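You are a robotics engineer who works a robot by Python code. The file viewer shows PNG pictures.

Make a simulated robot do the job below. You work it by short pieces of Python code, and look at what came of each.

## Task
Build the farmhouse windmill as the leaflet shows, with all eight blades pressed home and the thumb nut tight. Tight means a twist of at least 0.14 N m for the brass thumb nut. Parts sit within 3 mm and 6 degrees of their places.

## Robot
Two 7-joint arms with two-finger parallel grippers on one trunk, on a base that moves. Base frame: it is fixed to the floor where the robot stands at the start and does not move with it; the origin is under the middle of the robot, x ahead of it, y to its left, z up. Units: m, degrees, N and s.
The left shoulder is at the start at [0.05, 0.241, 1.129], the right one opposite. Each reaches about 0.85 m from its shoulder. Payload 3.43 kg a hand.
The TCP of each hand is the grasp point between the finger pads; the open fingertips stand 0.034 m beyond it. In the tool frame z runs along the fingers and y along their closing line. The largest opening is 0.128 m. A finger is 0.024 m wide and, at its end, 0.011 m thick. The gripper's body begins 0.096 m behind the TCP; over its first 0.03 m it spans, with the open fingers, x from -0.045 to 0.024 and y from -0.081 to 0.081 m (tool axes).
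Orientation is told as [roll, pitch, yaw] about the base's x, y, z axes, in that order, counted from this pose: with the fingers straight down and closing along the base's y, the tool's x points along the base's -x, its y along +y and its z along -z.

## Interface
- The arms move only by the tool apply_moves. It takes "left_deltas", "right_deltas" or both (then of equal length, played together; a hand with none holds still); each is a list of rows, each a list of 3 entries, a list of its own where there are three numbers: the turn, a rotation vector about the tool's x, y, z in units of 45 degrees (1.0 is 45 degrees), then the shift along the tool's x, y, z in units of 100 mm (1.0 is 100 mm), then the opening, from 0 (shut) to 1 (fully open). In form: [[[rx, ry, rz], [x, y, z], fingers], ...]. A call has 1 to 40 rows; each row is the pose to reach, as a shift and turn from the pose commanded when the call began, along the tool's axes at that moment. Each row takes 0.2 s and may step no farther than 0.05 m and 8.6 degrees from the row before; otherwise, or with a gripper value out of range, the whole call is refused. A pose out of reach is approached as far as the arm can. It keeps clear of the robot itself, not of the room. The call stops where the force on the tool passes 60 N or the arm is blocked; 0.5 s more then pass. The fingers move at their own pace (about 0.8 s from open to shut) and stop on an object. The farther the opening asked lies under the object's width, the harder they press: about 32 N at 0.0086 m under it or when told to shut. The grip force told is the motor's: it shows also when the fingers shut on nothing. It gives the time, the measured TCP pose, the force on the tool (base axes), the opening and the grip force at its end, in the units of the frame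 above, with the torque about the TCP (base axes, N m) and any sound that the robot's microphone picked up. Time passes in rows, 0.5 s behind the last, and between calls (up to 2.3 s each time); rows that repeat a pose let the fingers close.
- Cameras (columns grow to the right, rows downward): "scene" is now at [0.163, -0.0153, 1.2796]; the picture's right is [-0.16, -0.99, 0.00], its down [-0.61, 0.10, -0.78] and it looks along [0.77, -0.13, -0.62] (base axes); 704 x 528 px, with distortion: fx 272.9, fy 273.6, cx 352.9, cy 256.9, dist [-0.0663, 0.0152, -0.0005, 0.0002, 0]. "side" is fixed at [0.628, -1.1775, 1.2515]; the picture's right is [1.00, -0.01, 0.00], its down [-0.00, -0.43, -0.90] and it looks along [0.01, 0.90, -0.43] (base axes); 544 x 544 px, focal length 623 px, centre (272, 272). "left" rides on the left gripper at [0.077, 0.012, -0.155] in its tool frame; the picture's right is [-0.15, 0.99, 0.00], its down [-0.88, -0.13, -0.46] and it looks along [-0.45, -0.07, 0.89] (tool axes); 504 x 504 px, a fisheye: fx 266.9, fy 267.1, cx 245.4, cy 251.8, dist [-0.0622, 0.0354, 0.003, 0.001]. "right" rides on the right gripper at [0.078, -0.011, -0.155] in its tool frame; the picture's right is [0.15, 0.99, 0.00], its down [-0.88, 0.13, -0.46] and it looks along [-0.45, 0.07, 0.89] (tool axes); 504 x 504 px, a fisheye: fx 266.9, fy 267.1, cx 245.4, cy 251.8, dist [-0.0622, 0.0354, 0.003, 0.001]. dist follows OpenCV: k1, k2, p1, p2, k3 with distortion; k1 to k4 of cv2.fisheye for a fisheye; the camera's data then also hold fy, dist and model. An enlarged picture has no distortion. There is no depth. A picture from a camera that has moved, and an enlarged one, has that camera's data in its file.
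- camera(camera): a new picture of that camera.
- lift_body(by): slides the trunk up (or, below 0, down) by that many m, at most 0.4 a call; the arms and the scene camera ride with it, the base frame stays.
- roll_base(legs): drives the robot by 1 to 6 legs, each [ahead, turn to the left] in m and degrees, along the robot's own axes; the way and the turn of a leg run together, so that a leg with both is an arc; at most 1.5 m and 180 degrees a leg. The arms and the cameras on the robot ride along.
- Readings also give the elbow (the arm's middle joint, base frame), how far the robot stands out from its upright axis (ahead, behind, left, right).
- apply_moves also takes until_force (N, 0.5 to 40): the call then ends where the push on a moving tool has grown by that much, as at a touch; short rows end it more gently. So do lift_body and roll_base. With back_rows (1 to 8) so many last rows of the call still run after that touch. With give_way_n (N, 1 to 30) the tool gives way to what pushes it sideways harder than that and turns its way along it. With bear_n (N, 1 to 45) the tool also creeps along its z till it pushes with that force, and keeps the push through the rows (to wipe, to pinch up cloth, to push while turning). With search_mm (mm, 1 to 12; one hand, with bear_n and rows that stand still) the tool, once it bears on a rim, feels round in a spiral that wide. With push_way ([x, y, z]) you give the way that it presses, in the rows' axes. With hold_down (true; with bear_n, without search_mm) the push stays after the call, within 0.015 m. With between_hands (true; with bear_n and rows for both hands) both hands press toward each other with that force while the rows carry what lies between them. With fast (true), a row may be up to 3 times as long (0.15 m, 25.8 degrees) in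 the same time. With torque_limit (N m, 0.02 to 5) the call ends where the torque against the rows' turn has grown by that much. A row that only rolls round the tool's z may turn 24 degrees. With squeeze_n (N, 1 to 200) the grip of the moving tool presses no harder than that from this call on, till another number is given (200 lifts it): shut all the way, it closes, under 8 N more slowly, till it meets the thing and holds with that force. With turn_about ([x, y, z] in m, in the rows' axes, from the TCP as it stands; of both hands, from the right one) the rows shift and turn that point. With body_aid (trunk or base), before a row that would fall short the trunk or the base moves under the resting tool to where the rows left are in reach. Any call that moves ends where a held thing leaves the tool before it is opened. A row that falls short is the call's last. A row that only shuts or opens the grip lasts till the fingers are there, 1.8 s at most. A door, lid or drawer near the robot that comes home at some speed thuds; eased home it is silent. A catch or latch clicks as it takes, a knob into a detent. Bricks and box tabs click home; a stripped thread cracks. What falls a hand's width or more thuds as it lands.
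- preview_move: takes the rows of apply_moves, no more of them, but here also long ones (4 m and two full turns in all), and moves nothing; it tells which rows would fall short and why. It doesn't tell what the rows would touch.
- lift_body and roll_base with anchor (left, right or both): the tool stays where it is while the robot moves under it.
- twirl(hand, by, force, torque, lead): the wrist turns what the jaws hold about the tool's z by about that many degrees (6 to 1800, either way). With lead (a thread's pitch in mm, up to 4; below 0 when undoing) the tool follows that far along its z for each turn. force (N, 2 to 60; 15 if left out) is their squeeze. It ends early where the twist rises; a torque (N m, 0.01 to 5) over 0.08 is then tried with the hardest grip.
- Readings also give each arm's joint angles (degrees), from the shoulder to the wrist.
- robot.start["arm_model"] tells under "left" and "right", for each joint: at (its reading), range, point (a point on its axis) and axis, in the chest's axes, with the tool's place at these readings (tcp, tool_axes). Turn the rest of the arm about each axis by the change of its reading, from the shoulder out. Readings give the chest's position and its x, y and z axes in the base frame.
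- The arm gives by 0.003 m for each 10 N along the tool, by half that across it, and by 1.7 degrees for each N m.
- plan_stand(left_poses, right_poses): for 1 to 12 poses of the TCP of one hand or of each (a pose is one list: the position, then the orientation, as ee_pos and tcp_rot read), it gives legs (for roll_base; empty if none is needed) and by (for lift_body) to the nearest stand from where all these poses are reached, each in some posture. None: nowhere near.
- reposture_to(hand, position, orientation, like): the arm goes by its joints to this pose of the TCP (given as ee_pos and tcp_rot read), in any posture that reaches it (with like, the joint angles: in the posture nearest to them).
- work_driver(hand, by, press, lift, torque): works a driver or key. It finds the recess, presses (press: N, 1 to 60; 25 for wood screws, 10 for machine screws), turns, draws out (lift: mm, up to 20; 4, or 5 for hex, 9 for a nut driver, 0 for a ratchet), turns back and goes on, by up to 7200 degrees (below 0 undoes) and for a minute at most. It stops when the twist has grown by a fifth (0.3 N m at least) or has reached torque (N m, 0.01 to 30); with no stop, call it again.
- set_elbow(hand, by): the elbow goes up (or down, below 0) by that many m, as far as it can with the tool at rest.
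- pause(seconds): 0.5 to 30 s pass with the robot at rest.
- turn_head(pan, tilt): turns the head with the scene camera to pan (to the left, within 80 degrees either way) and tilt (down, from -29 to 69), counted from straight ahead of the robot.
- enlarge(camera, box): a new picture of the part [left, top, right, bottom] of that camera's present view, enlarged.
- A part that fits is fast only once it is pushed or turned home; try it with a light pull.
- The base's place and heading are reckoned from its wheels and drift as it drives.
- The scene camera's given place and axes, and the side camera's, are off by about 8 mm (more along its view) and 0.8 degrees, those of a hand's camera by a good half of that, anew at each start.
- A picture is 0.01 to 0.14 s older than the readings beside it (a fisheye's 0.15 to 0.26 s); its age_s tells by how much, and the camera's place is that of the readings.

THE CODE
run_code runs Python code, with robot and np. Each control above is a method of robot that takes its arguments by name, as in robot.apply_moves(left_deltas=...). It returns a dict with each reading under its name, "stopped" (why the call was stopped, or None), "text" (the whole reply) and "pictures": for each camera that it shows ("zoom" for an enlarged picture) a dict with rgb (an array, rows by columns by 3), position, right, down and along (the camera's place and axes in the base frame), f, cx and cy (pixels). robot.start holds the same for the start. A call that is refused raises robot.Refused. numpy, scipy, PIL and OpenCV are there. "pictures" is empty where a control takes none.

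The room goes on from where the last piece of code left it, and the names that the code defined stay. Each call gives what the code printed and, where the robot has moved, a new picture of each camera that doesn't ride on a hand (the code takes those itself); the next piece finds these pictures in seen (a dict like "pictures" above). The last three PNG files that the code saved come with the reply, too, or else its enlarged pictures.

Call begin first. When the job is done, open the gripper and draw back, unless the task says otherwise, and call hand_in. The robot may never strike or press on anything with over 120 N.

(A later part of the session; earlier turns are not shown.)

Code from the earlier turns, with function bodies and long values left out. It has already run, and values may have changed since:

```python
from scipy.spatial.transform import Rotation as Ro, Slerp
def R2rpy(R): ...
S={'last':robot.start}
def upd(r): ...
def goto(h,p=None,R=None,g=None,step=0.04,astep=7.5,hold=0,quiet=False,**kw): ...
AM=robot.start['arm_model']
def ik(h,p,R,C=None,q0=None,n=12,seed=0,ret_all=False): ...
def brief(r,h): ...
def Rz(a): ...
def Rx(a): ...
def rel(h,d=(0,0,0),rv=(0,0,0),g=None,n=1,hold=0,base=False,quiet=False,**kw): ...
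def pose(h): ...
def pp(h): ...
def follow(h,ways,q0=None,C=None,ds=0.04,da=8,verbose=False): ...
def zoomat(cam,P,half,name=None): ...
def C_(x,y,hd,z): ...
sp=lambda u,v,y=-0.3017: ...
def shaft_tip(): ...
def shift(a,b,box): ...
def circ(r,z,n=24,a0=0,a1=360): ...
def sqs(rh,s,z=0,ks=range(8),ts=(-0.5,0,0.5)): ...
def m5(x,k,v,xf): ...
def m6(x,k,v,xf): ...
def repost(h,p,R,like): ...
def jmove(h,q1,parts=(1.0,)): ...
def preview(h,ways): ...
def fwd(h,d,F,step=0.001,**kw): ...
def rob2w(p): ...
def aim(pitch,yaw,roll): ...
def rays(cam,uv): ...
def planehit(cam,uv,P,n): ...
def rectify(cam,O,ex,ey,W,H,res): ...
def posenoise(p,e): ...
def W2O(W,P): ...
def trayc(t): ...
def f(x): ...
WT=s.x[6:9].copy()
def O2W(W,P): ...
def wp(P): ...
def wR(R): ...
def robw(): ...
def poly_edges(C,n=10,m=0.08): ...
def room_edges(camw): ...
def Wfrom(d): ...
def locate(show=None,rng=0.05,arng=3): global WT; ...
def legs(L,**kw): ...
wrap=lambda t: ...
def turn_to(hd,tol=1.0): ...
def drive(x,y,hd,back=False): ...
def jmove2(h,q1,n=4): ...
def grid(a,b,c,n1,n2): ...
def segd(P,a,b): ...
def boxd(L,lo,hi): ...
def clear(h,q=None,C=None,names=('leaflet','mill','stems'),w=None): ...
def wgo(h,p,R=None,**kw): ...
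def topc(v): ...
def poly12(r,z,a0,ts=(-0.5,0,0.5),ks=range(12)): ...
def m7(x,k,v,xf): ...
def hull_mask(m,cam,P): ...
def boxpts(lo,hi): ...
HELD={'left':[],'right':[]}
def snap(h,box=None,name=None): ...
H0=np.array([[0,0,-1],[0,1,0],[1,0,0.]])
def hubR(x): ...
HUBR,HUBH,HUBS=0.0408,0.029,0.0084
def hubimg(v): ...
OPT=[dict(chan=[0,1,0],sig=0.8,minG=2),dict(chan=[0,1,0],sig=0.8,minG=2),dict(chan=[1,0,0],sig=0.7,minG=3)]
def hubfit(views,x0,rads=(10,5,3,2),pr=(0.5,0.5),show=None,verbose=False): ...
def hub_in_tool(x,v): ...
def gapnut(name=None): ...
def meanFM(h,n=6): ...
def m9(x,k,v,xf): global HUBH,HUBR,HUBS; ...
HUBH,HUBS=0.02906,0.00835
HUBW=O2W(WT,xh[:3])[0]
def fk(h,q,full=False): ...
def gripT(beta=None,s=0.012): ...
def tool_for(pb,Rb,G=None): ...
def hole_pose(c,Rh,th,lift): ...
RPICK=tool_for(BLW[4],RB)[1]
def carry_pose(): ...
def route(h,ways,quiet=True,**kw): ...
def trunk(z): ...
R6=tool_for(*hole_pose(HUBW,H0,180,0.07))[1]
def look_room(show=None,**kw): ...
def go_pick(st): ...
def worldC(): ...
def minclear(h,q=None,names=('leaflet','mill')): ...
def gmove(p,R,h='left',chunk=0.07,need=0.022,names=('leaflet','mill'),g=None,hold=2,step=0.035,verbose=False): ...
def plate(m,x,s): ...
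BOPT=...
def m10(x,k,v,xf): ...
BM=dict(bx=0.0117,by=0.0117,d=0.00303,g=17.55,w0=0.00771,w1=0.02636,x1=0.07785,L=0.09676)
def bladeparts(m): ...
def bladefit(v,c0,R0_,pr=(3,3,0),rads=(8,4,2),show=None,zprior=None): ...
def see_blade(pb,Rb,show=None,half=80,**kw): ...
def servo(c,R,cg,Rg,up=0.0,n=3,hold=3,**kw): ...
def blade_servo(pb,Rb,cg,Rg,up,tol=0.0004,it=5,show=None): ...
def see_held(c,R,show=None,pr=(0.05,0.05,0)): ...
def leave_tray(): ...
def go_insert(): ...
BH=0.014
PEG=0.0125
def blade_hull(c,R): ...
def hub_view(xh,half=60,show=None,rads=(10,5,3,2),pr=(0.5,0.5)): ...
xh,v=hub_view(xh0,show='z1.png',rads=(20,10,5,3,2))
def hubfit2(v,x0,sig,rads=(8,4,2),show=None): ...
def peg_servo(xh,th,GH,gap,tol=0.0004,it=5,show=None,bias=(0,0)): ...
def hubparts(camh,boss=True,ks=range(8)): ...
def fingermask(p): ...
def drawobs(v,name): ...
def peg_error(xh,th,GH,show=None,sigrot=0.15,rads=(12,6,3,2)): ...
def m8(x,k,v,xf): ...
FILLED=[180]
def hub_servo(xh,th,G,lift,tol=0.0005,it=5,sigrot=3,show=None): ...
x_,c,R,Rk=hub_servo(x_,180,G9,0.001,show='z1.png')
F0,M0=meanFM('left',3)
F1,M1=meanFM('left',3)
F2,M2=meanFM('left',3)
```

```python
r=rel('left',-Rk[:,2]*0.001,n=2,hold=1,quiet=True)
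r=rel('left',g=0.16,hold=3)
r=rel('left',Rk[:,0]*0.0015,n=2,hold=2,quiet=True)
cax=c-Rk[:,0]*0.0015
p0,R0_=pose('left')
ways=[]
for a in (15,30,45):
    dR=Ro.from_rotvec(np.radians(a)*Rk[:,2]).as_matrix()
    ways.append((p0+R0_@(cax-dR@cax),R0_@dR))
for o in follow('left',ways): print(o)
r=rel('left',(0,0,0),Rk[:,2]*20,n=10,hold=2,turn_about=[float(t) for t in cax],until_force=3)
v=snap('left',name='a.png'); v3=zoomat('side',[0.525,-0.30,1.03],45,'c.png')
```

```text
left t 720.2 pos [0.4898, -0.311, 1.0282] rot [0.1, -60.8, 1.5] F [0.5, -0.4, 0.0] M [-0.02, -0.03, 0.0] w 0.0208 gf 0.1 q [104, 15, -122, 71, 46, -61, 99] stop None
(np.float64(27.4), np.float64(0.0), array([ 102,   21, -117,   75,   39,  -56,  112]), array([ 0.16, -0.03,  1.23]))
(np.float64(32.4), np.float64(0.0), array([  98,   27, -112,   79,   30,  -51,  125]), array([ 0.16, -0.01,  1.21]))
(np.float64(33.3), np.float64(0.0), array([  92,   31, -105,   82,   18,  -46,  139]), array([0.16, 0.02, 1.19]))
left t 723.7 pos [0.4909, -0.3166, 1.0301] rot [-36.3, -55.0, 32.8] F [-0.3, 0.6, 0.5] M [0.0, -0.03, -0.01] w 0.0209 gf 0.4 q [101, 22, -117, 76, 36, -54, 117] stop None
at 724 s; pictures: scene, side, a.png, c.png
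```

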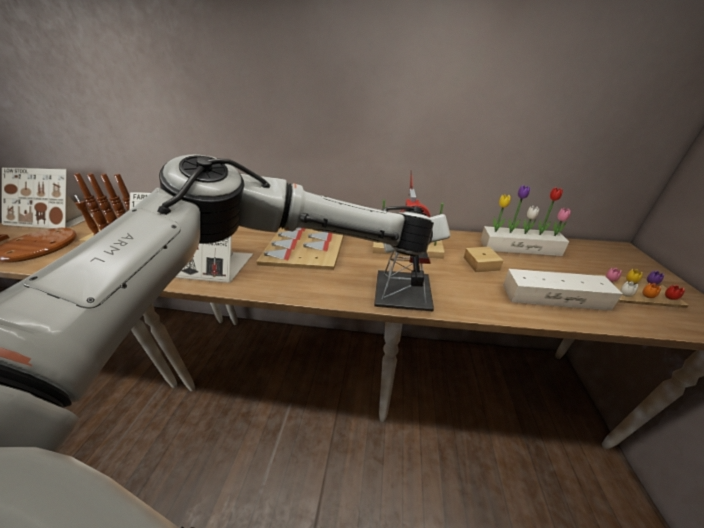

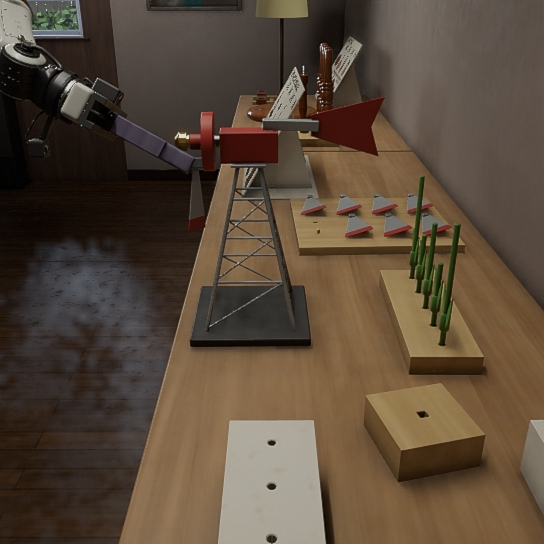

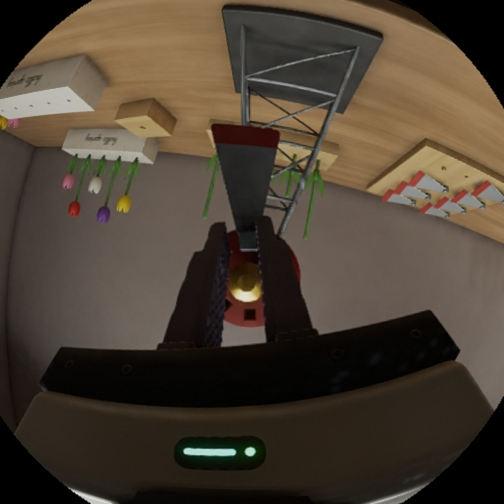

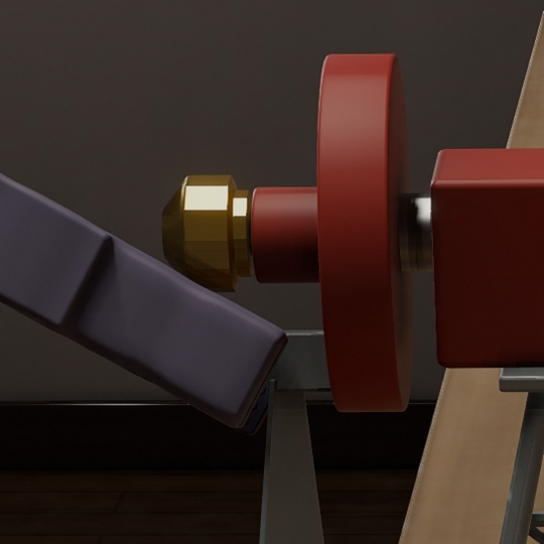

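```python
r=rel('left',(0,0,0),Rk[:,2]*25,n=12,hold=2,turn_about=[float(t) for t in cax],until_force=3)
v=snap('left',[130,100,370,340],name='a.png')
r=rel('left',g=0.3,hold=6)
v2=snap('left',[130,100,370,340],name='b.png')
v3=zoomat('side',[0.525,-0.30,1.0],90,'c.png')
```

```text
left t 726.7 pos [0.4904, -0.3231, 1.0353] rot [-63.8, -38.1, 53.1] F [0.2, 0.0, -0.6] M [-0.02, 0.02, 0.03] w 0.0209 gf 0.2 q [94, 30, -108, 82, 19, -46, 141] stop None
left t 728.7 pos [0.4905, -0.323, 1.0351] rot [-63.8, -38.1, 53.1] F [-0.1, 0.6, -0.7] M [-0.03, 0.0, 0.0] w 0.0389 gf 0.0 q [94, 30, -108, 82, 19, -46, 141] stop None
at 729 s; pictures: scene, side, a.png, b.png, c.png
```

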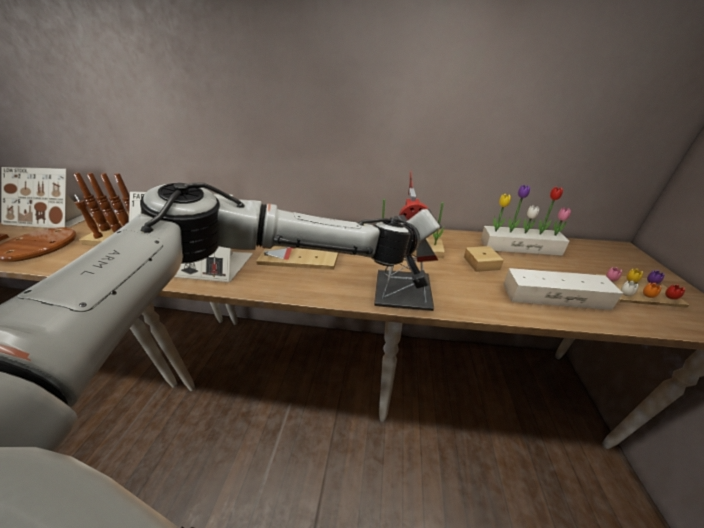

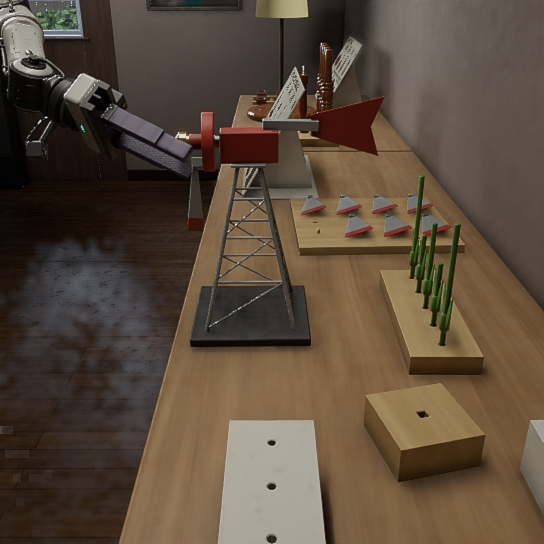

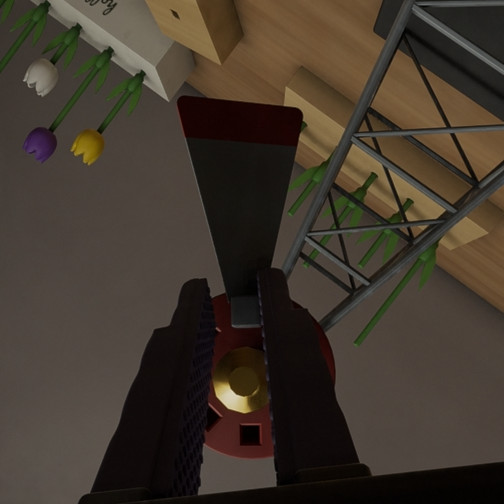

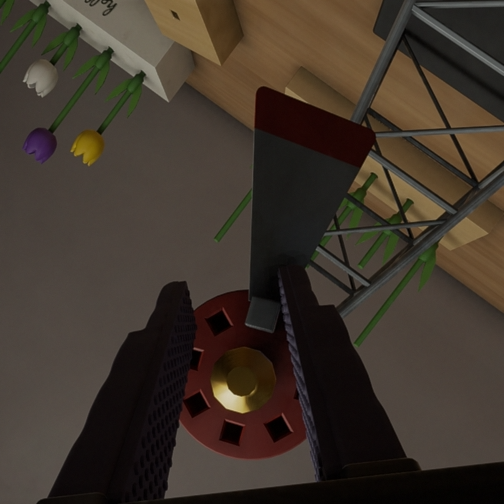

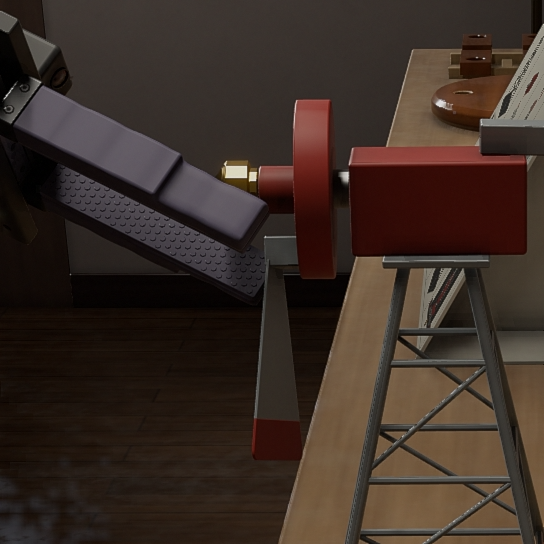

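```python
for g in (0.38,0.46,0.54,0.62,0.75):
    r=rel('left',g=g,hold=3,quiet=True)
brief(r,'left')
v2=snap('left',[130,100,370,340],name='b.png')
FILLED=[180]
for r0 in (0,8,16):
    x0=xh.copy(); x0[5]=r0
    v=zoomat('left',xh[:3],66)
    x,res,n=hubfit2(v,x0,[0.003,0.004,0.004,0.05,0.05,10],rads=(12,6,3,2)); print(np.round(x,4),res,n)
drawobs(v,'c.png')
```

```text
left t 735.7 pos [0.4905, -0.323, 1.0352] rot [-63.8, -38.1, 53.1] F [0.4, -0.1, 0.1] M [0.01, -0.01, 0.03] w 0.0958 gf 0.0 q [94, 30, -108, 82, 19, -46, 141] stop None
[ 0.5373 -0.31    1.047   2.1003 -0.3563  6.2467] 0.14264256537573833 222
[ 0.5373 -0.31    1.047   2.1023 -0.359   6.254 ] 0.14692381957562115 222
[ 0.5373 -0.3099  1.047   1.587  -0.3924 17.7644] 0.1764341160739621 132
at 736 s; pictures: scene, side, b.png, c.png
```

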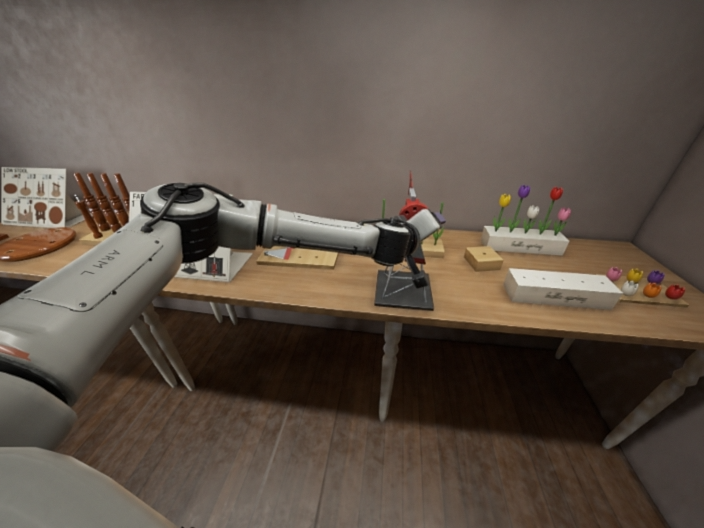

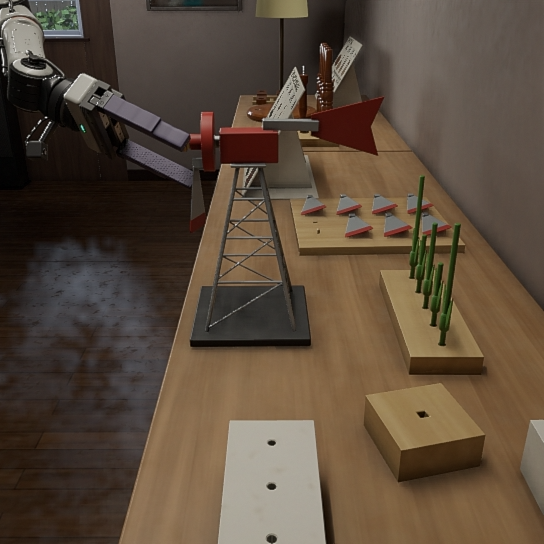

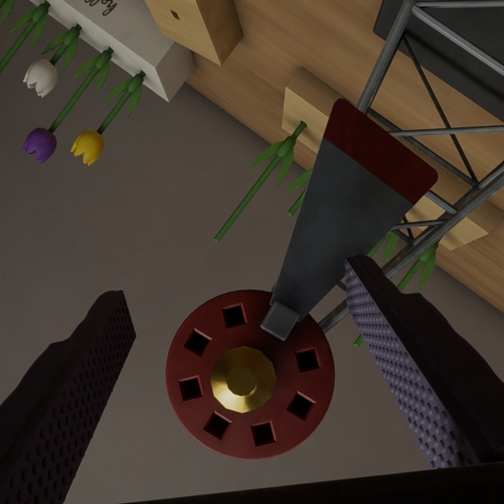

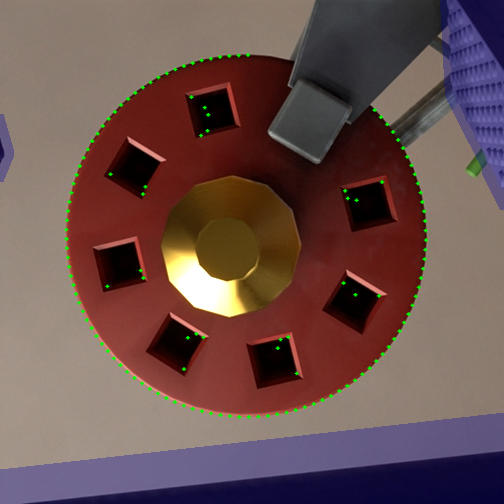

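```python
import time
xh=np.r_[0.5373,-0.3095,1.047,WT[2]+0.55,-0.35,6.25]
r=rel('left',Rk[:,2]*0.07,n=4,hold=1)
print(np.array(AM['left']['range']), WT, robw())
G,RG=gripT(); 
def hp(th,lift,G_=None): return tool_for(*hole_pose(xh[:3],hubR(np.r_[xh[:5],0]),th,lift),G=G_)
print('via 270')
for o in follow('left',[hp(t,0.08) for t in (225,250,270,300,330,360)]): print(o)
print('via 90')
for o in follow('left',[hp(t,0.08) for t in (200,180,150,120,90,60,30,0)]+[hp(0,0.0)]): print(o)
```

```text
left t 737.1 pos [0.4186, -0.3249, 1.0315] rot [-63.8, -38.1, 53.1] F [-0.2, 0.0, 0.3] M [-0.01, -0.01, 0.01] w 0.0958 gf 0.0 q [95, 34, -109, 99, 16, -59, 147] stop None
[[ -66.  170.]
 [ -23.  147.]
 [-147.  147.]
 [   2.  144.]
 [-164.  164.]
 [-115.  115.]
 [-172.  172.]] [-0.00576213 -0.01546204  1.00926755] [ -0.27135847  -0.22019238 -19.70926755]
via 270
(np.float64(25.9), np.float64(0.0), array([  95,   35, -109,  100,   16,  -59,  146]), array([0.15, 0.04, 1.2 ]))
(np.float64(5.5), np.float64(0.0), array([ 78,  40, -93, 101,  -6, -53, 167]), array([0.14, 0.07, 1.13]))
(np.float64(0.0), np.float64(0.0), array([ 50,  37, -63,  99, -25, -44, 172]), array([0.1 , 0.06, 1.03]))
(np.float64(0.0), np.float64(0.0), array([ 21,   3, -16,  93, -50, -13, 172]), array([-0.03, -0.06,  0.9 ]))
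(np.float64(0.0), np.float64(0.1), array([ 20, -23,   7,  82, -22,  16, 144]), array([-0.08, -0.18,  0.92]))
(np.float64(0.0), np.float64(0.0), array([ 24, -23,   2,  71,  20,  35, 130]), array([-0.06, -0.19,  0.93]))
via 90
(np.float64(31.8), np.float64(0.0), array([ 102,   27, -113,   95,   32,  -68,  123]), array([ 0.16, -0.  ,  1.23]))
(np.float64(30.9), np.float64(0.0), array([ 104,   20, -116,   90,   41,  -75,  106]), array([ 0.15, -0.04,  1.25]))
(np.float64(25.6), np.float64(0.0), array([ 105,    8, -121,   79,   48,  -86,   82]), array([ 0.15, -0.1 ,  1.25]))
(np.float64(18.6), np.float64(0.0), array([ 102,   -2, -128,   68,   48,  -95,   59]), array([ 0.13, -0.15,  1.23]))
(np.float64(10.7), np.float64(0.0), array([  97,   -9, -136,   59,   43, -102,   35]), array([ 0.12, -0.18,  1.21]))
(np.float64(4.2), np.float64(0.0), array([  92,  -10, -143,   57,   32, -106,   12]), array([ 0.12, -0.19,  1.18]))
(np.float64(0.0), np.float64(0.0), array([  90,   -7, -147,   61,   17, -108,  -12]), array([ 0.12, -0.17,  1.17]))
(np.float64(0.0), np.float64(0.0), array([  91,    1, -147,   71,   -1, -106,  -39]), array([ 0.14, -0.14,  1.17]))
(np.float64(2.0), np.float64(0.0), array([  82,    1, -141,   46,   -9,  -87,  -39]), array([ 0.14, -0.13,  1.13]))
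at 737 s; pictures: scene, side
```

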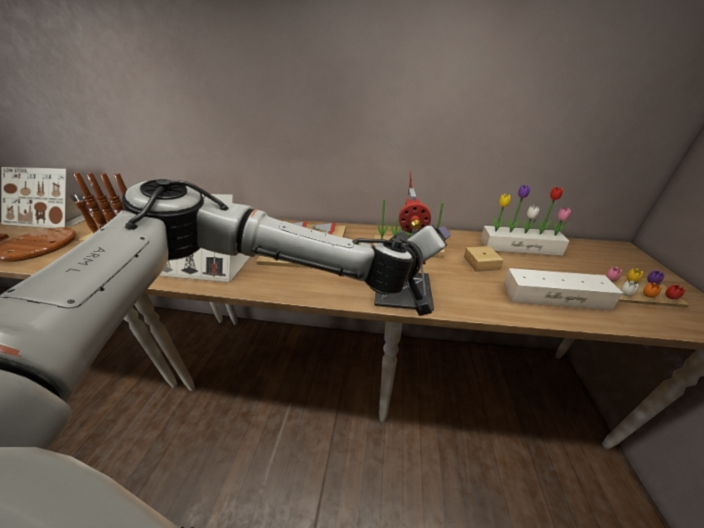

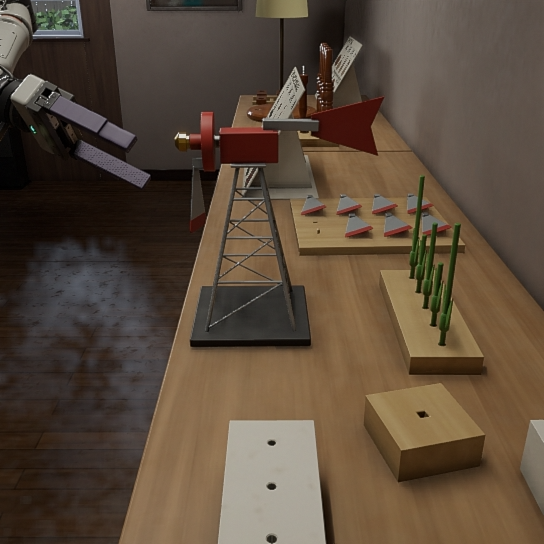

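```python
print(np.round(R2rpy(R6),1),np.round(R2rpy(RPICK),1),S['last']['right_joint angles'],S['last']['right_ee_pos'], [k for k in S['last'].keys()])
def hpw(th,lift): return tool_for(*hole_pose(HUBW,H0,th,lift))
rg=np.array(AM['left']['range'])
for st in [(-0.27,-0.235,-20),(-0.25,-0.35,-20),(-0.22,-0.235,-20),(-0.22,-0.235,-35),(-0.2,-0.35,-10)]:
  for z in (1.18,1.08):
    C=C_(*st,z)
    H=st[2]; cp=np.r_[np.array(st[:2])+Rz(H)[:2,:2]@[0.38,0.36],z-0.075]; cR=Rz(H+15)@RPICK
    o=follow('left',[(np.array([0.33,-0.2,1.09]),R6)]+[hpw(t,0.08) for t in (180,135,90,45,0)]+[hpw(0,0)],q0=[104,15,-122,70,46,-61,99],C=C)
    print(st,z,[float(t[0]) for t in o],[float(t[1]) for t in o],o[-2][2],o[-1][2],o[-1][3])
```

```text
[  0. -60.  -0.] [ 0.  30.  91.7] [-47.9, 10.4, -0.6, 105.1, -0.3, -58.2, 0.9] [-0.303, -0.561, 0.5496] ['stopped', 'text', 'time', 'left_ee_pos', 'left_tcp_rot', 'left_force', 'left_moment', 'left_gripper_width', 'left_grasp_force', 'left_joint angles', 'left_elbow', 'right_ee_pos', 'right_tcp_rot', 'right_force', 'right_moment', 'right_gripper_width', 'right_grasp_force', 'right_joint angles', 'right_elbow', "left joints allow a turn about the tool's z of", 'trunk travel left (down, up)', 'robot x, y, heading', 'stands out', 'chest position', 'chest axes', 'head pan, tilt', 'pictures']
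(-0.27, -0.235, -20) 1.18 [19.5, 26.3, 21.0, 9.4, 0.0, 0.0, 1.9] [0.0, 0.0, 0.0, 0.0, 0.0, 0.0, 0.0] [  93    4 -147   76   -3 -107  -38] [  86    4 -143   54   -8  -90  -38] [ 0.15 -0.12  1.14]
(-0.27, -0.235, -20) 1.08 [24.7, 30.4, 23.6, 11.0, 0.0, 0.0, 1.2] [0.0, 0.0, 0.0, 0.0, 0.0, 0.0, 0.0] [ 109    6 -147   88    3 -104  -40] [ 102    7 -144   68   -3  -89  -41] [ 0.16 -0.1   1.13]
(-0.25, -0.35, -20) 1.18 [5.7, 11.1, 19.7, 6.6, 0.0, 0.0, 13.5] [0.0, 0.0, 0.0, 0.0, 12.0, 16.3, 0.0] [  87   33 -132   96  -34 -109  -51] [  84   31 -128   78  -33  -94  -45] [ 0.18 -0.1   1.14]
(-0.25, -0.35, -20) 1.08 [11.8, 15.8, 20.5, 8.3, 0.0, 0.0, 2.1] [0.0, 0.0, 0.0, 0.0, 0.0, 2.9, 0.0] [ 112   28 -147  108  -15 -109  -44] [ 106   29 -142   90  -18  -95  -43] [ 0.18 -0.1   1.14]
(-0.22, -0.235, -20) 1.18 [10.8, 17.5, 18.3, 7.5, 0.0, 0.0, 7.6] [0.0, 0.0, 0.0, 0.0, 6.5, 15.2, 0.0] [  89   11 -136   87  -17 -115  -50] [  85   11 -133   69  -19  -99  -47] [ 0.21 -0.09  1.14]
(-0.22, -0.235, -20) 1.08 [16.5, 21.9, 18.7, 9.7, 0.0, 0.0, 0.2] [0.0, 0.0, 0.0, 0.0, 0.0, 0.7, 0.0] [ 112    4 -147   98    7 -113  -40] [ 107    7 -146   81    1  -99  -41] [ 0.2  -0.1   1.15]
(-0.22, -0.235, -35) 1.18 [0.0, 3.9, 9.6, 1.1, 0.0, 0.0, 9.5] [8.3, 0.0, 0.0, 0.0, 49.2, 60.5, 0.0] [  66   42 -104  102  -50 -112  -74] [  67   42 -100   87  -47  -99  -66] [ 0.25 -0.04  1.08]
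(-0.22, -0.235, -35) 1.08 [4.5, 9.0, 9.9, 2.9, 0.0, 0.0, 10.3] [0.0, 0.0, 0.0, 0.0, 35.2, 44.7, 0.0] [  82   46 -107  113  -40 -112  -81] [  82   47 -104   99  -38  -98  -73] [ 0.26 -0.02  1.04]
(-0.2, -0.35, -10) 1.18 [4.5, 10.2, 20.4, 6.9, 0.0, 0.0, 11.7] [0.0, 0.0, 0.0, 0.0, 13.4, 21.4, 0.0] [  86   21 -131   97  -33 -111  -53] [  84   19 -127   79  -33  -96  -47] [ 0.2  -0.09  1.14]
(-0.2, -0.35, -10) 1.08 [10.7, 14.9, 22.3, 10.3, 0.0, 0.0, 1.1] [0.0, 0.0, 0.0, 0.0, 0.0, 4.4, 0.0] [ 113   11 -147  108   -6 -113  -39] [ 108   13 -144   90  -11  -98  -39] [ 0.19 -0.11  1.16]
at 737 s; pictures: none, as the robot has not moved
```

```python
for st in [(-0.27,-0.235,-20),(-0.27,-0.40,-10),(-0.27,-0.45,0),(-0.27,-0.3,-35)]:
  for z in (1.18,1.08):
    C=C_(*st,z); print(st,z)
    for lift in (0.08,0.0):
        sol=ik('left',*hpw(0,lift),C=C,n=14,ret_all=True); seen_=[]
        for m_,q_,e_ in sol:
            if all(np.abs(q_-s_).max()>15 for s_ in seen_): seen_.append(q_); print('   ',lift,m_,q_.astype(int),e_)
print(S['last']['stands out'],S['last']['trunk travel left (down, up)'])
```

```text
95  -65] [ 0.15  -0.034  1.07 ]
    0.08 19.3 [ 25  -4 -22  76  64  44 107] [-0.012 -0.101  0.908]
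    0.08 18.5 [  25   -4  -21   76 -118  -43  -73] [-0.014 -0.104  0.907]
    0.0 37.0 [ 66  15 -93  54 -53 -78 -58] [ 0.141 -0.064  1.055]
    0.0 35.9 [ 55  13 -67  54 -74 -68 -63] [ 0.116 -0.064  1.01 ]
    0.0 34.2 [ 51  11 -59  54  99  64 116] [ 0.106 -0.069  0.996]
    0.0 30.6 [ 46   8 -46  54 -93 -58 -64] [ 0.088 -0.08   0.977]
    0.0 24.0 [  41    1  -29   54 -111  -49  -62] [ 0.063 -0.104  0.959]
    0.0 19.6 [ 40  -3 -19  54  58  45 121] [ 0.049 -0.121  0.953]
(-0.27, -0.235, -20) 1.08
    0.08 41.8 [ 48  19 -55  88 -68 -68 -93] [ 0.105 -0.025  0.889]
    0.08 36.9 [ 59  24 -71  88 -59 -78 -88] [ 0.133 -0.01   0.934]
    0.08 35.1 [ 40  12 -42  88 103  58  84] [ 0.074 -0.048  0.856]
    0.08 16.9 [ 30  -6 -19  88  81  36  83] [ 0.004 -0.12   0.822]
    0.08 16.8 [ 30  -6 -19  88 -99 -36 -97] [ 0.004 -0.12   0.822]
    0.0 42.4 [ 64  19 -71  68 -59 -68 -76] [ 0.144 -0.038  0.955]
    0.0 37.9 [ 55  15 -53  68 -71 -59 -81] [ 0.122 -0.053  0.917]
    0.0 37.1 [ 54  14 -51  68 107  58  99] [ 0.119 -0.056  0.912]
    0.0 26.4 [ 45   3 -28  68 -93 -44 -84] [ 0.081 -0.097  0.874]
    0.0 18.8 [ 42  -4 -16  68  73  35  99] [ 0.058 -0.128  0.864]
    0.0 12.7 [  41  -10   -7   68 -120  -29  -76] [ 0.041 -0.153  0.863]
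(-0.27, -0.4, -10) 1.18
    0.08 49.9 [ 34  27 -50  86 -84 -56 -69] [ 0.011 -0.076  0.953]
    0.08 49.0 [ 44  32 -66  86 -74 -66 -67] [ 0.038 -0.058  0.989]
    0.08 48.4 [ 32  25 -47  86  94  54 111] [ 0.004 -0.082  0.945]
    0.08 31.0 [  20    8  -20   86 -112  -33  -64] [-0.05  -0.157  0.898]
    0.08 29.3 [  69   34 -103   86  -54  -86  -57] [ 0.093 -0.059  1.08 ]
    0.08 28.0 [ 19   5 -17  86  62  30 118] [-0.056 -0.171  0.895]
    0.08 0.0 [  19  -23   15   86  -34   21 -172] [-0.089 -0.305  0.915]
    0.08 0.0 [ 19 -23  15  86 147 -21   7] [-0.089 -0.305  0.915]
    0.0 48.7 [ 59  26 -80  63 -68 -65 -52] [ 0.086 -0.099  1.035]
    0.0 44.6 [ 48  22 -57  63 -85 -54 -55] [ 0.059 -0.113  0.989]
    0.0 44.3 [ 47  21 -56  63  94  54 125] [ 0.059 -0.114  0.988]
    0.0 39.0 [ 41  16 -40  63 -99 -45 -55] [ 0.039 -0.136  0.962]
    0.0 31.3 [ 36   8 -24  63  62  36 130] [ 0.02  -0.169  0.941]
    0.0 2.4 [ 36 -21  27  63 144 -29   5] [-0.01  -0.303  0.955]
    0.0 0.0 [  37  -22   30   63  -41   30 -172] [-0.01  -0.311  0.96 ]
(-0.27, -0.4, -10) 1.08
    0.08 46.3 [ 38  27 -42  98 111  50  91] [ 0.025 -0.078  0.865]
    0.08 46.3 [ 41  30 -48  98 -67 -54 -87] [ 0.035 -0.065  0.882]
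    0.08 46.3 [ 53  36 -64  98 -60 -64 -80] [ 0.059 -0.041  0.928]
    0.08 30.8 [ 26   8 -18  98 -81 -28 -98] [-0.022 -0.163  0.812]
    0.08 24.7 [ 25   2 -12  98  95  21  80] [-0.033 -0.192  0.806]
    0.08 1.7 [ 24 -21   9  98 117  -3  38] [-0.065 -0.303  0.823]
    0.08 1.1 [  24  -22    9   98  -67    4 -138] [-0.065 -0.306  0.824]
    0.0 52.8 [ 61  30 -68  76 -62 -57 -68] [ 0.088 -0.078  0.952]
    0.0 49.9 [ 72  32 -85  76 -53 -65 -63] [ 0.103 -0.071  0.995]
    0.0 47.1 [ 51  24 -49  76 107  47 106] [ 0.069 -0.1    0.907]
    0.0 44.7 [ 48  22 -43  76 -76 -43 -75] [ 0.063 -0.11   0.895]
    0.0 32.6 [ 40  10 -22  76  87  29 102] [ 0.037 -0.164  0.857]
    0.0 30.8 [ 39   8 -19  76 -96 -27 -77] [ 0.034 -0.173  0.854]
    0.0 1.8 [ 40 -21  20  76 133 -12  18] [-0.    -0.31   0.867]
    0.0 0.5 [  40  -22   22   76  -52   13 -158] [-0.001 -0.316  0.871]
(-0.27, -0.45, 0) 1.18
    0.08 48.3 [ 48  25 -68  78 -78 -58 -59] [-0.002 -0.093  0.991]
    0.08 45.3 [ 41  22 -57  78  94  52 120] [-0.018 -0.107  0.967]
    0.08 40.5 [ 35  17 -45  78 -96 -44 -60] [-0.037 -0.129  0.942]
    0.08 39.3 [  68   27 -100   78  -59  -76  -52] [ 0.042 -0.084  1.068]
    0.08 31.8 [ 28   9 -30  78  67  33 124] [-0.06  -0.171  0.917]
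    0.08 31.0 [  28    8  -29   78 -114  -32  -55] [-0.061 -0.175  0.915]
    0.08 1.5 [ 23 -22  10  78 144 -22  13] [-0.089 -0.319  0.921]
    0.08 1.3 [  23  -22   11   78  -36   23 -166] [-0.089 -0.32   0.921]
    0.0 38.4 [ 65  15 -89  50 -69 -61 -41] [ 0.055 -0.146  1.05 ]
    0.0 36.0 [ 55  13 -64  50 -90 -51 -43] [ 0.035 -0.156  1.01 ]
    0.0 35.0 [ 53  12 -59  50  86  49 137] [ 0.03  -0.161  1.002]
    0.0 31.5 [  48    9  -46   50 -108  -43  -41] [ 0.019 -0.177  0.984]
    0.0 27.2 [ 44   4 -33  50  57  38 142] [ 0.009 -0.197  0.97 ]
    0.0 1.7 [ 43 -21  25  50 141 -33   8] [-0.009 -0.313  0.978]
    0.0 0.0 [  43  -21   25   50  -39   33 -172] [-0.008 -0.313  0.978]
(-0.27, -0.45, 0) 1.08
    0.08 53.6 [ 59  31 -71  90 -61 -59 -72] [ 0.02  -0.068  0.943]
    0.08 47.0 [ 46  24 -51  90 -70 -46 -79] [-0.003 -0.097  0.887]
    0.08 43.1 [ 41  20 -43  90 106  40  98] [-0.014 -0.115  0.868]
    0.08 35.1 [ 35  12 -31  90 -80 -30 -86] [-0.03  -0.154  0.84 ]
    0.08 23.4 [ 30   0 -17  90  89  17  91] [-0.049 -0.213  0.821]
    0.08 18.8 [ 29  -4 -12  90 -97 -12 -87] [-0.055 -0.236  0.818]
    0.08 3.6 [ 27 -19   3  90 121  -5  40] [-0.067 -0.311  0.829]
    0.08 3.2 [  27  -20    4   90  -62    5 -138] [-0.068 -0.313  0.83 ]
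    0.0 44.8 [ 71  22 -82  65 -60 -55 -56] [ 0.06  -0.112  0.986]
    0.0 40.6 [ 59  18 -58  65 -76 -43 -62] [ 0.042 -0.131  0.932]
    0.0 36.0 [ 53  13 -45  65  94  36 116] [ 0.031 -0.153  0.906]
    0.0 29.3 [  47    6  -30   65 -100  -27  -63] [ 0.02  -0.185  0.884]
    0.0 26.5 [ 46   3 -25  65  73  24 119] [ 0.016 -0.198  0.878]
    0.0 1.6 [ 44 -21  16  65 136 -16  18] [-0.004 -0.317  0.885]
    0.0 1.0 [  44  -22   17   65  -46   16 -161] [-0.004 -0.32   0.886]
(-0.27, -0.3, -35) 1.18
    0.08 42.7 [ 17  40 -35 101 101  71  99] [ 0.089 -0.026  0.95 ]
    0.08 42.7 [  8  21 -13 101  85  50  98] [ 0.019 -0.074  0.895]
    0.08 42.7 [ 11  31 -23 101 -87 -60 -82] [ 0.053 -0.046  0.918]
    0.08 32.0 [ 29  49 -54 101 -70 -83 -77] [ 0.131 -0.015  0.995]
    0.08 29.3 [   6    6    1  101 -112  -35  -77] [-0.029 -0.132  0.876]
    0.08 17.5 [   7   -5   11  101 -133  -25  -63] [-0.059 -0.185  0.876]
    0.08 9.4 [  69   53 -108  101  -48 -106  -64] [ 0.197 -0.045  1.102]
    0.08 0.0 [ 13 -23  28 101 163 -19 -12] [-0.086 -0.272  0.903]
    0.0 56.8 [ 23  34 -27  84 -85 -58 -73] [ 0.103 -0.066  0.946]
    0.0 54.1 [ 25  36 -32  84  99  61 108] [ 0.112 -0.059  0.956]
    0.0 46.1 [ 19  23 -12  84  83  46 108] [ 0.069 -0.099  0.916]
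    0.0 44.4 [  19   21  -10   84 -100  -44  -72] [ 0.064 -0.105  0.912]
    0.0 34.5 [ 46  49 -69  84 -61 -80 -65] [ 0.169 -0.041  1.036]
    0.0 28.6 [  19    6    8   84 -126  -29  -62] [ 0.024 -0.171  0.894]
    0.0 24.0 [ 66  51 -98  84 -48 -91 -58] [ 0.197 -0.055  1.09 ]
    0.0 2.5 [ 31 -21  44  84 139 -25   7] [-0.01  -0.304  0.935]
    0.0 0.4 [  33  -23   48   84  -49   27 -168] [-0.01  -0.316  0.944]
    0.0 0.0 [  86  -23  131   84 -115   77 -160] [ 0.085 -0.385  1.148]
(-0.27, -0.3, -35) 1.08
    0.08 31.2 [ 23  43 -30 113 114  68  83] [ 0.115 -0.025  0.873]
    0.08 31.2 [ 14  20  -8 113 104  44  73] [ 0.042 -0.098  0.801]
    0.08 31.2 [  13   10   -1  113  -80  -35 -110] [ 0.014 -0.136  0.788]
    0.08 31.2 [  17   33  -19  113  -71  -58 -102] [ 0.082 -0.052  0.834]
    0.08 31.2 [ 41  56 -56 113 -57 -84 -88] [ 0.159 -0.005  0.945]
    0.08 24.2 [ 13   1   6 113  96  25  68] [-0.011 -0.177  0.783]
    0.08 17.1 [  14   -6   11  113  -87  -18 -114] [-0.028 -0.21   0.786]
    0.0 48.1 [ 31  41 -29  96 113  58  91] [ 0.136 -0.05   0.884]
    0.0 48.1 [ 26  32 -16  96 -73 -48 -93] [ 0.11  -0.08   0.849]
    0.0 48.1 [ 34  44 -34  96 -64 -62 -87] [ 0.145 -0.042  0.898]
    0.0 42.0 [24 19 -3 96 98 36 83] [ 0.079 -0.128  0.82 ]
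    0.0 37.0 [ 56  56 -69  96 -51 -78 -76] [ 0.183 -0.022  0.981]
    0.0 29.7 [ 74  57 -93  96 -43 -85 -69] [ 0.197 -0.027  1.028]
    0.0 21.7 [  26   -1   16   96 -102  -15  -96] [ 0.034 -0.22   0.81 ]
    0.0 4.7 [ 34 -18  35  96 123  -7  24] [ 0.008 -0.305  0.842]
    0.0 3.2 [  35  -20   37   96  -65    9 -150] [ 0.006 -0.313  0.847]
    0.0 0.0 [ 105  -23  138   96 -127   76 -160] [ 0.079 -0.383  1.143]
[0.733, 0.28, 0.466, 0.367] [-0.354, 0.047]
at 737 s; pictures: none, as the robot has not moved
```

```python
def hp(th,lift,G_=None): return tool_for(*hole_pose(xh[:3],hubR(np.r_[xh[:5],0]),th,lift),G=G_)
route('left',[hp(t,0.08) for t in (200,160,120)],g=0.5,step=0.035)
r=upd(robot.set_elbow(hand='left',by=-0.10)); brief(r,'left'); print(r['left_elbow'])
route('left',[hp(t,0.08) for t in (90,60)],step=0.035); print(S['last']['left_elbow'])
r=upd(robot.set_elbow(hand='left',by=float(np.clip(1.04-S['last']['left_elbow'][2],-0.12,-0.01)))); brief(r,'left'); print(r['left_elbow'])
route('left',[hp(t,0.08) for t in (30,6)],step=0.035,hold=2); print(S['last']['left_elbow'])
v=snap('left',name='a.png')
```

```text
left t 741.6 pos [0.413, -0.2999, 1.0383] rot [74.0, -25.6, -54.6] F [-0.6, 0.7, 0.1] M [0.02, 0.0, -0.02] w 0.0639 gf 0.0 q [102, -2, -128, 67, 49, -95, 58] stop None
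left t 743.1 pos [0.414, -0.3005, 1.037] rot [73.8, -26.0, -54.5] F [1.6, -0.8, -0.2] M [0.03, 0.02, -0.02] w 0.0639 gf 0.2 q [81, 6, -92, 67, 10, -106, 38] stop None
[0.1433, -0.1167, 1.1331]
left t 745.9 pos [0.412, -0.3001, 1.0518] rot [106.8, 25.6, -54.6] F [-0.9, -0.6, 0.4] M [0.02, -0.02, -0.02] w 0.0639 gf 0.1 q [83, -2, -120, 57, 4, -110, -1] stop None
[0.13, -0.1553, 1.135]
left t 747.5 pos [0.4117, -0.3004, 1.0518] rot [106.5, 25.5, -54.6] F [0.4, -0.7, -0.3] M [0.01, 0.0, 0.01] w 0.0639 gf 0.1 q [62, 1, -79, 56, -43, -102, -22] stop None
[0.1085, -0.1304, 1.0426]
left t 750.1 pos [0.4129, -0.3136, 1.063] rot [167.9, 59.2, -8.7] F [0.3, -0.5, 0.3] M [-0.01, 0.0, -0.02] w 0.0639 gf 0.0 q [66, 15, -97, 69, -49, -94, -62] stop None
[0.1297, -0.0633, 1.0563]
at 750 s; pictures: scene, side, a.png
```

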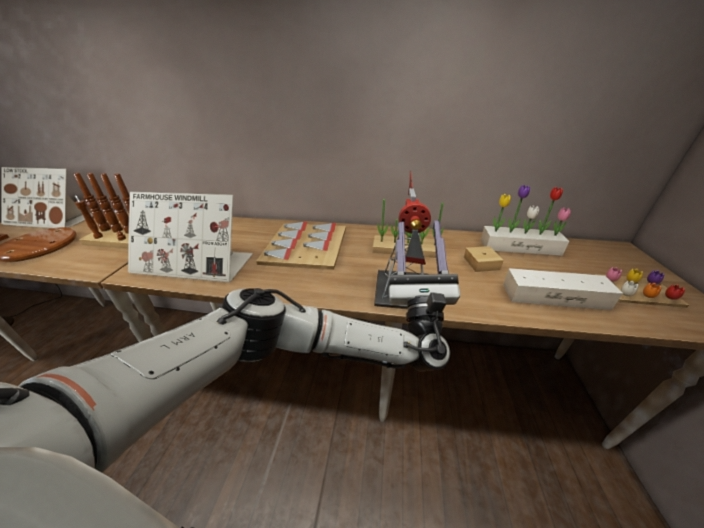

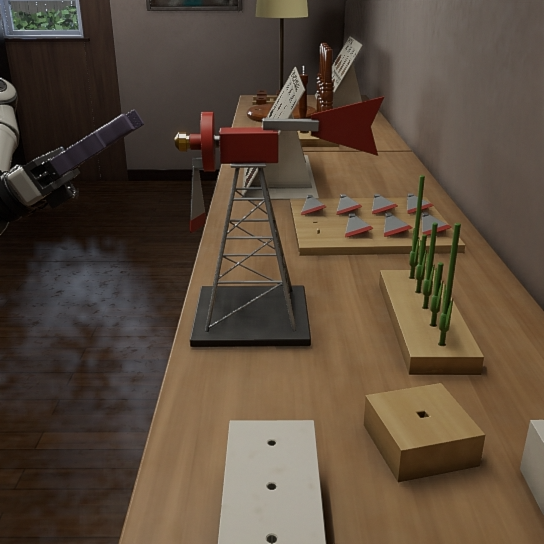

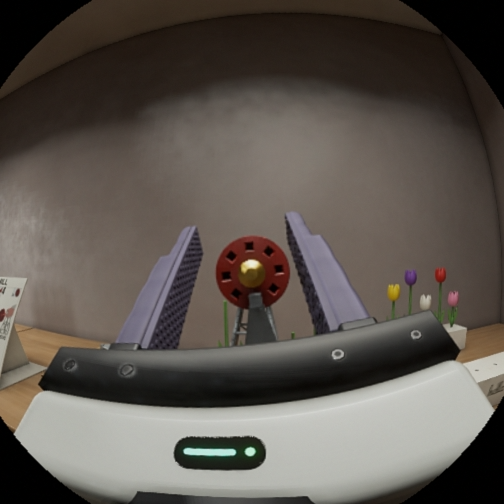

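```python
G,RG=gripT(); GE=(G,RG)
xh,v=hub_view(xh,rads=(20,10,5,3,2),show='a.png'); xh[3]=WT[2]+0.55; xh[4]=-0.35
r=goto('left',*tool_for(*hole_pose(xh[:3],hubR(xh),0,0.035)),g=0.7,step=0.02,hold=2)
xh,c,R,Rk=hub_servo(xh,0,GE,0.0245,show='a.png')
e,ang,Rk,x_=peg_error(xh,0,GE)
r=rel('left',g=0.094,hold=4)
v=zoomat('left',xh[:3],66,'b.png')
e,ang,Rk,x_=peg_error(xh,0,GE,show='c.png')
```

```text
hub [ 0.5369 -0.3087  1.0471  2.4359 -0.2147  6.0978] res 0.13 n 224
left t 751.2 pos [0.4562, -0.311, 1.0634] rot [168.0, 58.8, -8.7] F [0.1, 1.0, -0.2] M [0.04, 0.0, 0.05] w 0.0898 gf 0.1 q [66, 11, -96, 56, -48, -87, -56] stop None
 err [ 0.07 -1.17 11.73] ang [ 0.07 -0.18 -0.08] n 222 res 0.13 [ 0.5365 -0.3096  1.0492  6.1318]
 err [ 0.31  0.37 -0.64] ang [ 0.01 -0.11 -0.07] n 222 res 0.15 [ 0.5373 -0.3087  1.0483  6.2194]
 err [-0.51  0.85 -1.07] ang [-0.08 -0.03 -0.09] n 222 res 0.13 [ 0.5369 -0.3085  1.0472  6.1288]
 err [-0.6   0.6   0.27] ang [-0.11  0.04 -0.09] n 222 res 0.15 [ 0.5365 -0.3097  1.0484  6.124 ]
 err [0.51 0.55 0.06] ang [-0.16  0.05 -0.08] n 222 res 0.13 [ 0.5364 -0.3097  1.0475  6.1225]
peg tip - socket (out,tang,lift) mm [ 0.47  0.51 12.06] ang [-0.21  0.07 -0.08] res 0.13 n 222 hub [ 0.5364 -0.3097  1.0475  6.1203]
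left t 757.7 pos [0.4686, -0.3084, 1.0645] rot [167.8, 58.9, -8.9] F [0.7, -1.0, 0.1] M [0.01, 0.05, 0.01] w 0.0119 gf 0.0 q [67, 11, -96, 53, -48, -85, -54] stop None
peg tip - socket (out,tang,lift) mm [ 1.21  0.09 12.7 ] ang [-0.2   0.04  0.15] res 0.12 n 52 hub [ 0.5358 -0.3084  1.0489  6.0823]
at 758 s; pictures: scene, side, a.png, b.png, c.png
```

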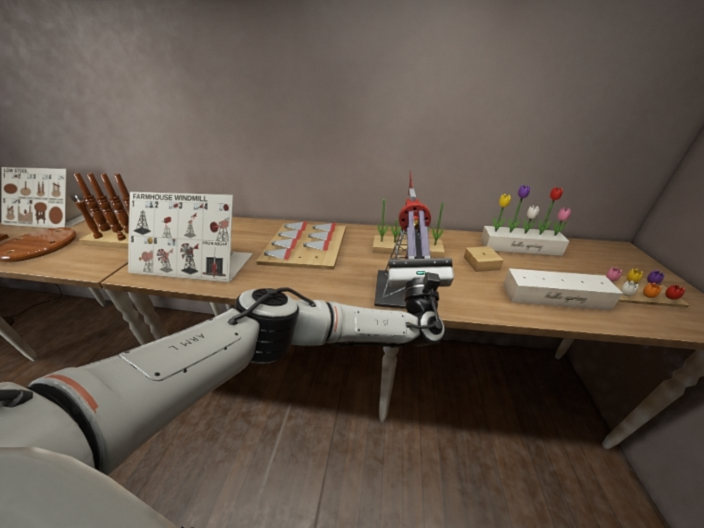

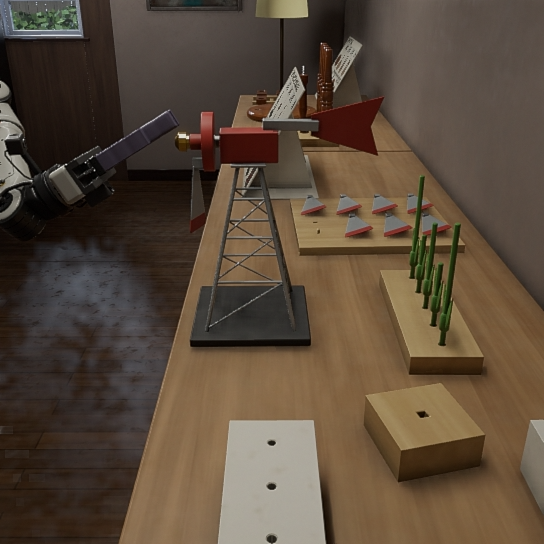

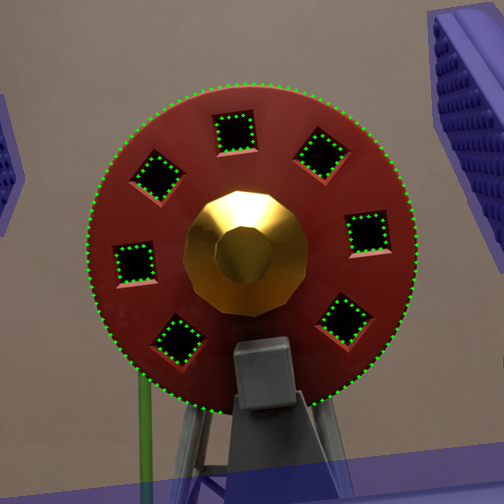

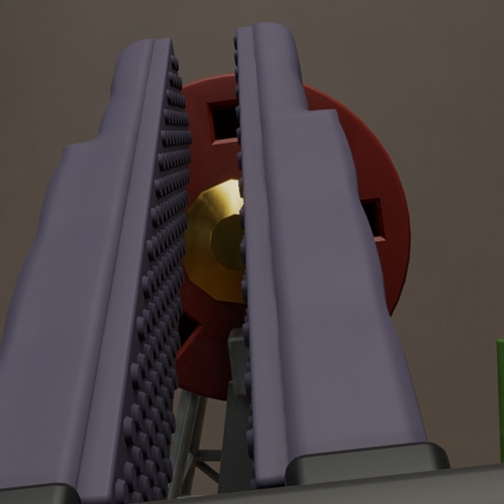

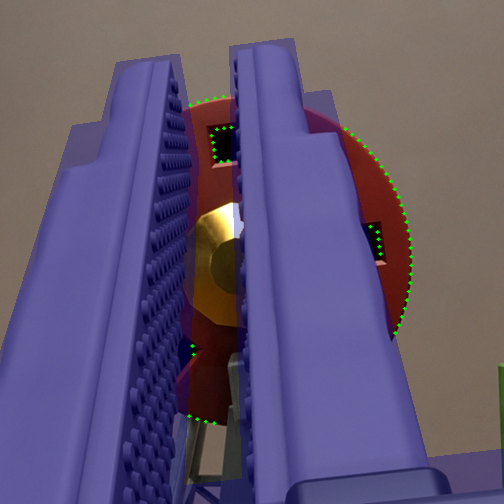

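```python
print(OPT,BOPT,BM,HUBR,HUBH,HUBS,BH,PEG,H0)
VC=zoomat('left',xh[:3]+[0,0,-0.03],110,'b.png')
r=rel('left',g=0.8,hold=4)
VO=zoomat('left',xh[:3],66,'a.png')
```

```text
[{'chan': [0, 1, 0], 'sig': 0.8, 'minG': 2}, {'chan': [0, 1, 0], 'sig': 0.8, 'minG': 2}, {'chan': [1, 0, 0], 'sig': 0.7, 'minG': 3}] [{'chan': [0, 0, 1], 'sig': 0.7, 'minG': 1.5}, {'chan': [0.7, -0.7, 0], 'sig': 0.7, 'minG': 2}, {'chan': [0.6, -0.8, 0], 'sig': 0.7, 'minG': 1.5}, {'chan': [0.3, 0.4, 0.3], 'sig': 0.7, 'minG': 1.5}] {'bx': 0.0117, 'by': 0.0117, 'd': 0.00303, 'g': 17.55, 'w0': 0.00771, 'w1': 0.02636, 'x1': 0.07785, 'L': 0.09676} 0.0408 0.02906 0.00835 0.014 0.0125 [[ 0.  0. -1.]
 [ 0.  1.  0.]
 [ 1.  0.  0.]]
left t 759.7 pos [0.4686, -0.3085, 1.0645] rot [167.8, 58.9, -8.9] F [0.1, 0.0, -0.2] M [-0.01, 0.02, -0.02] w 0.1022 gf 0.0 q [67, 11, -96, 53, -48, -85, -54] stop None
at 760 s; pictures: scene, side, b.png, a.png
```

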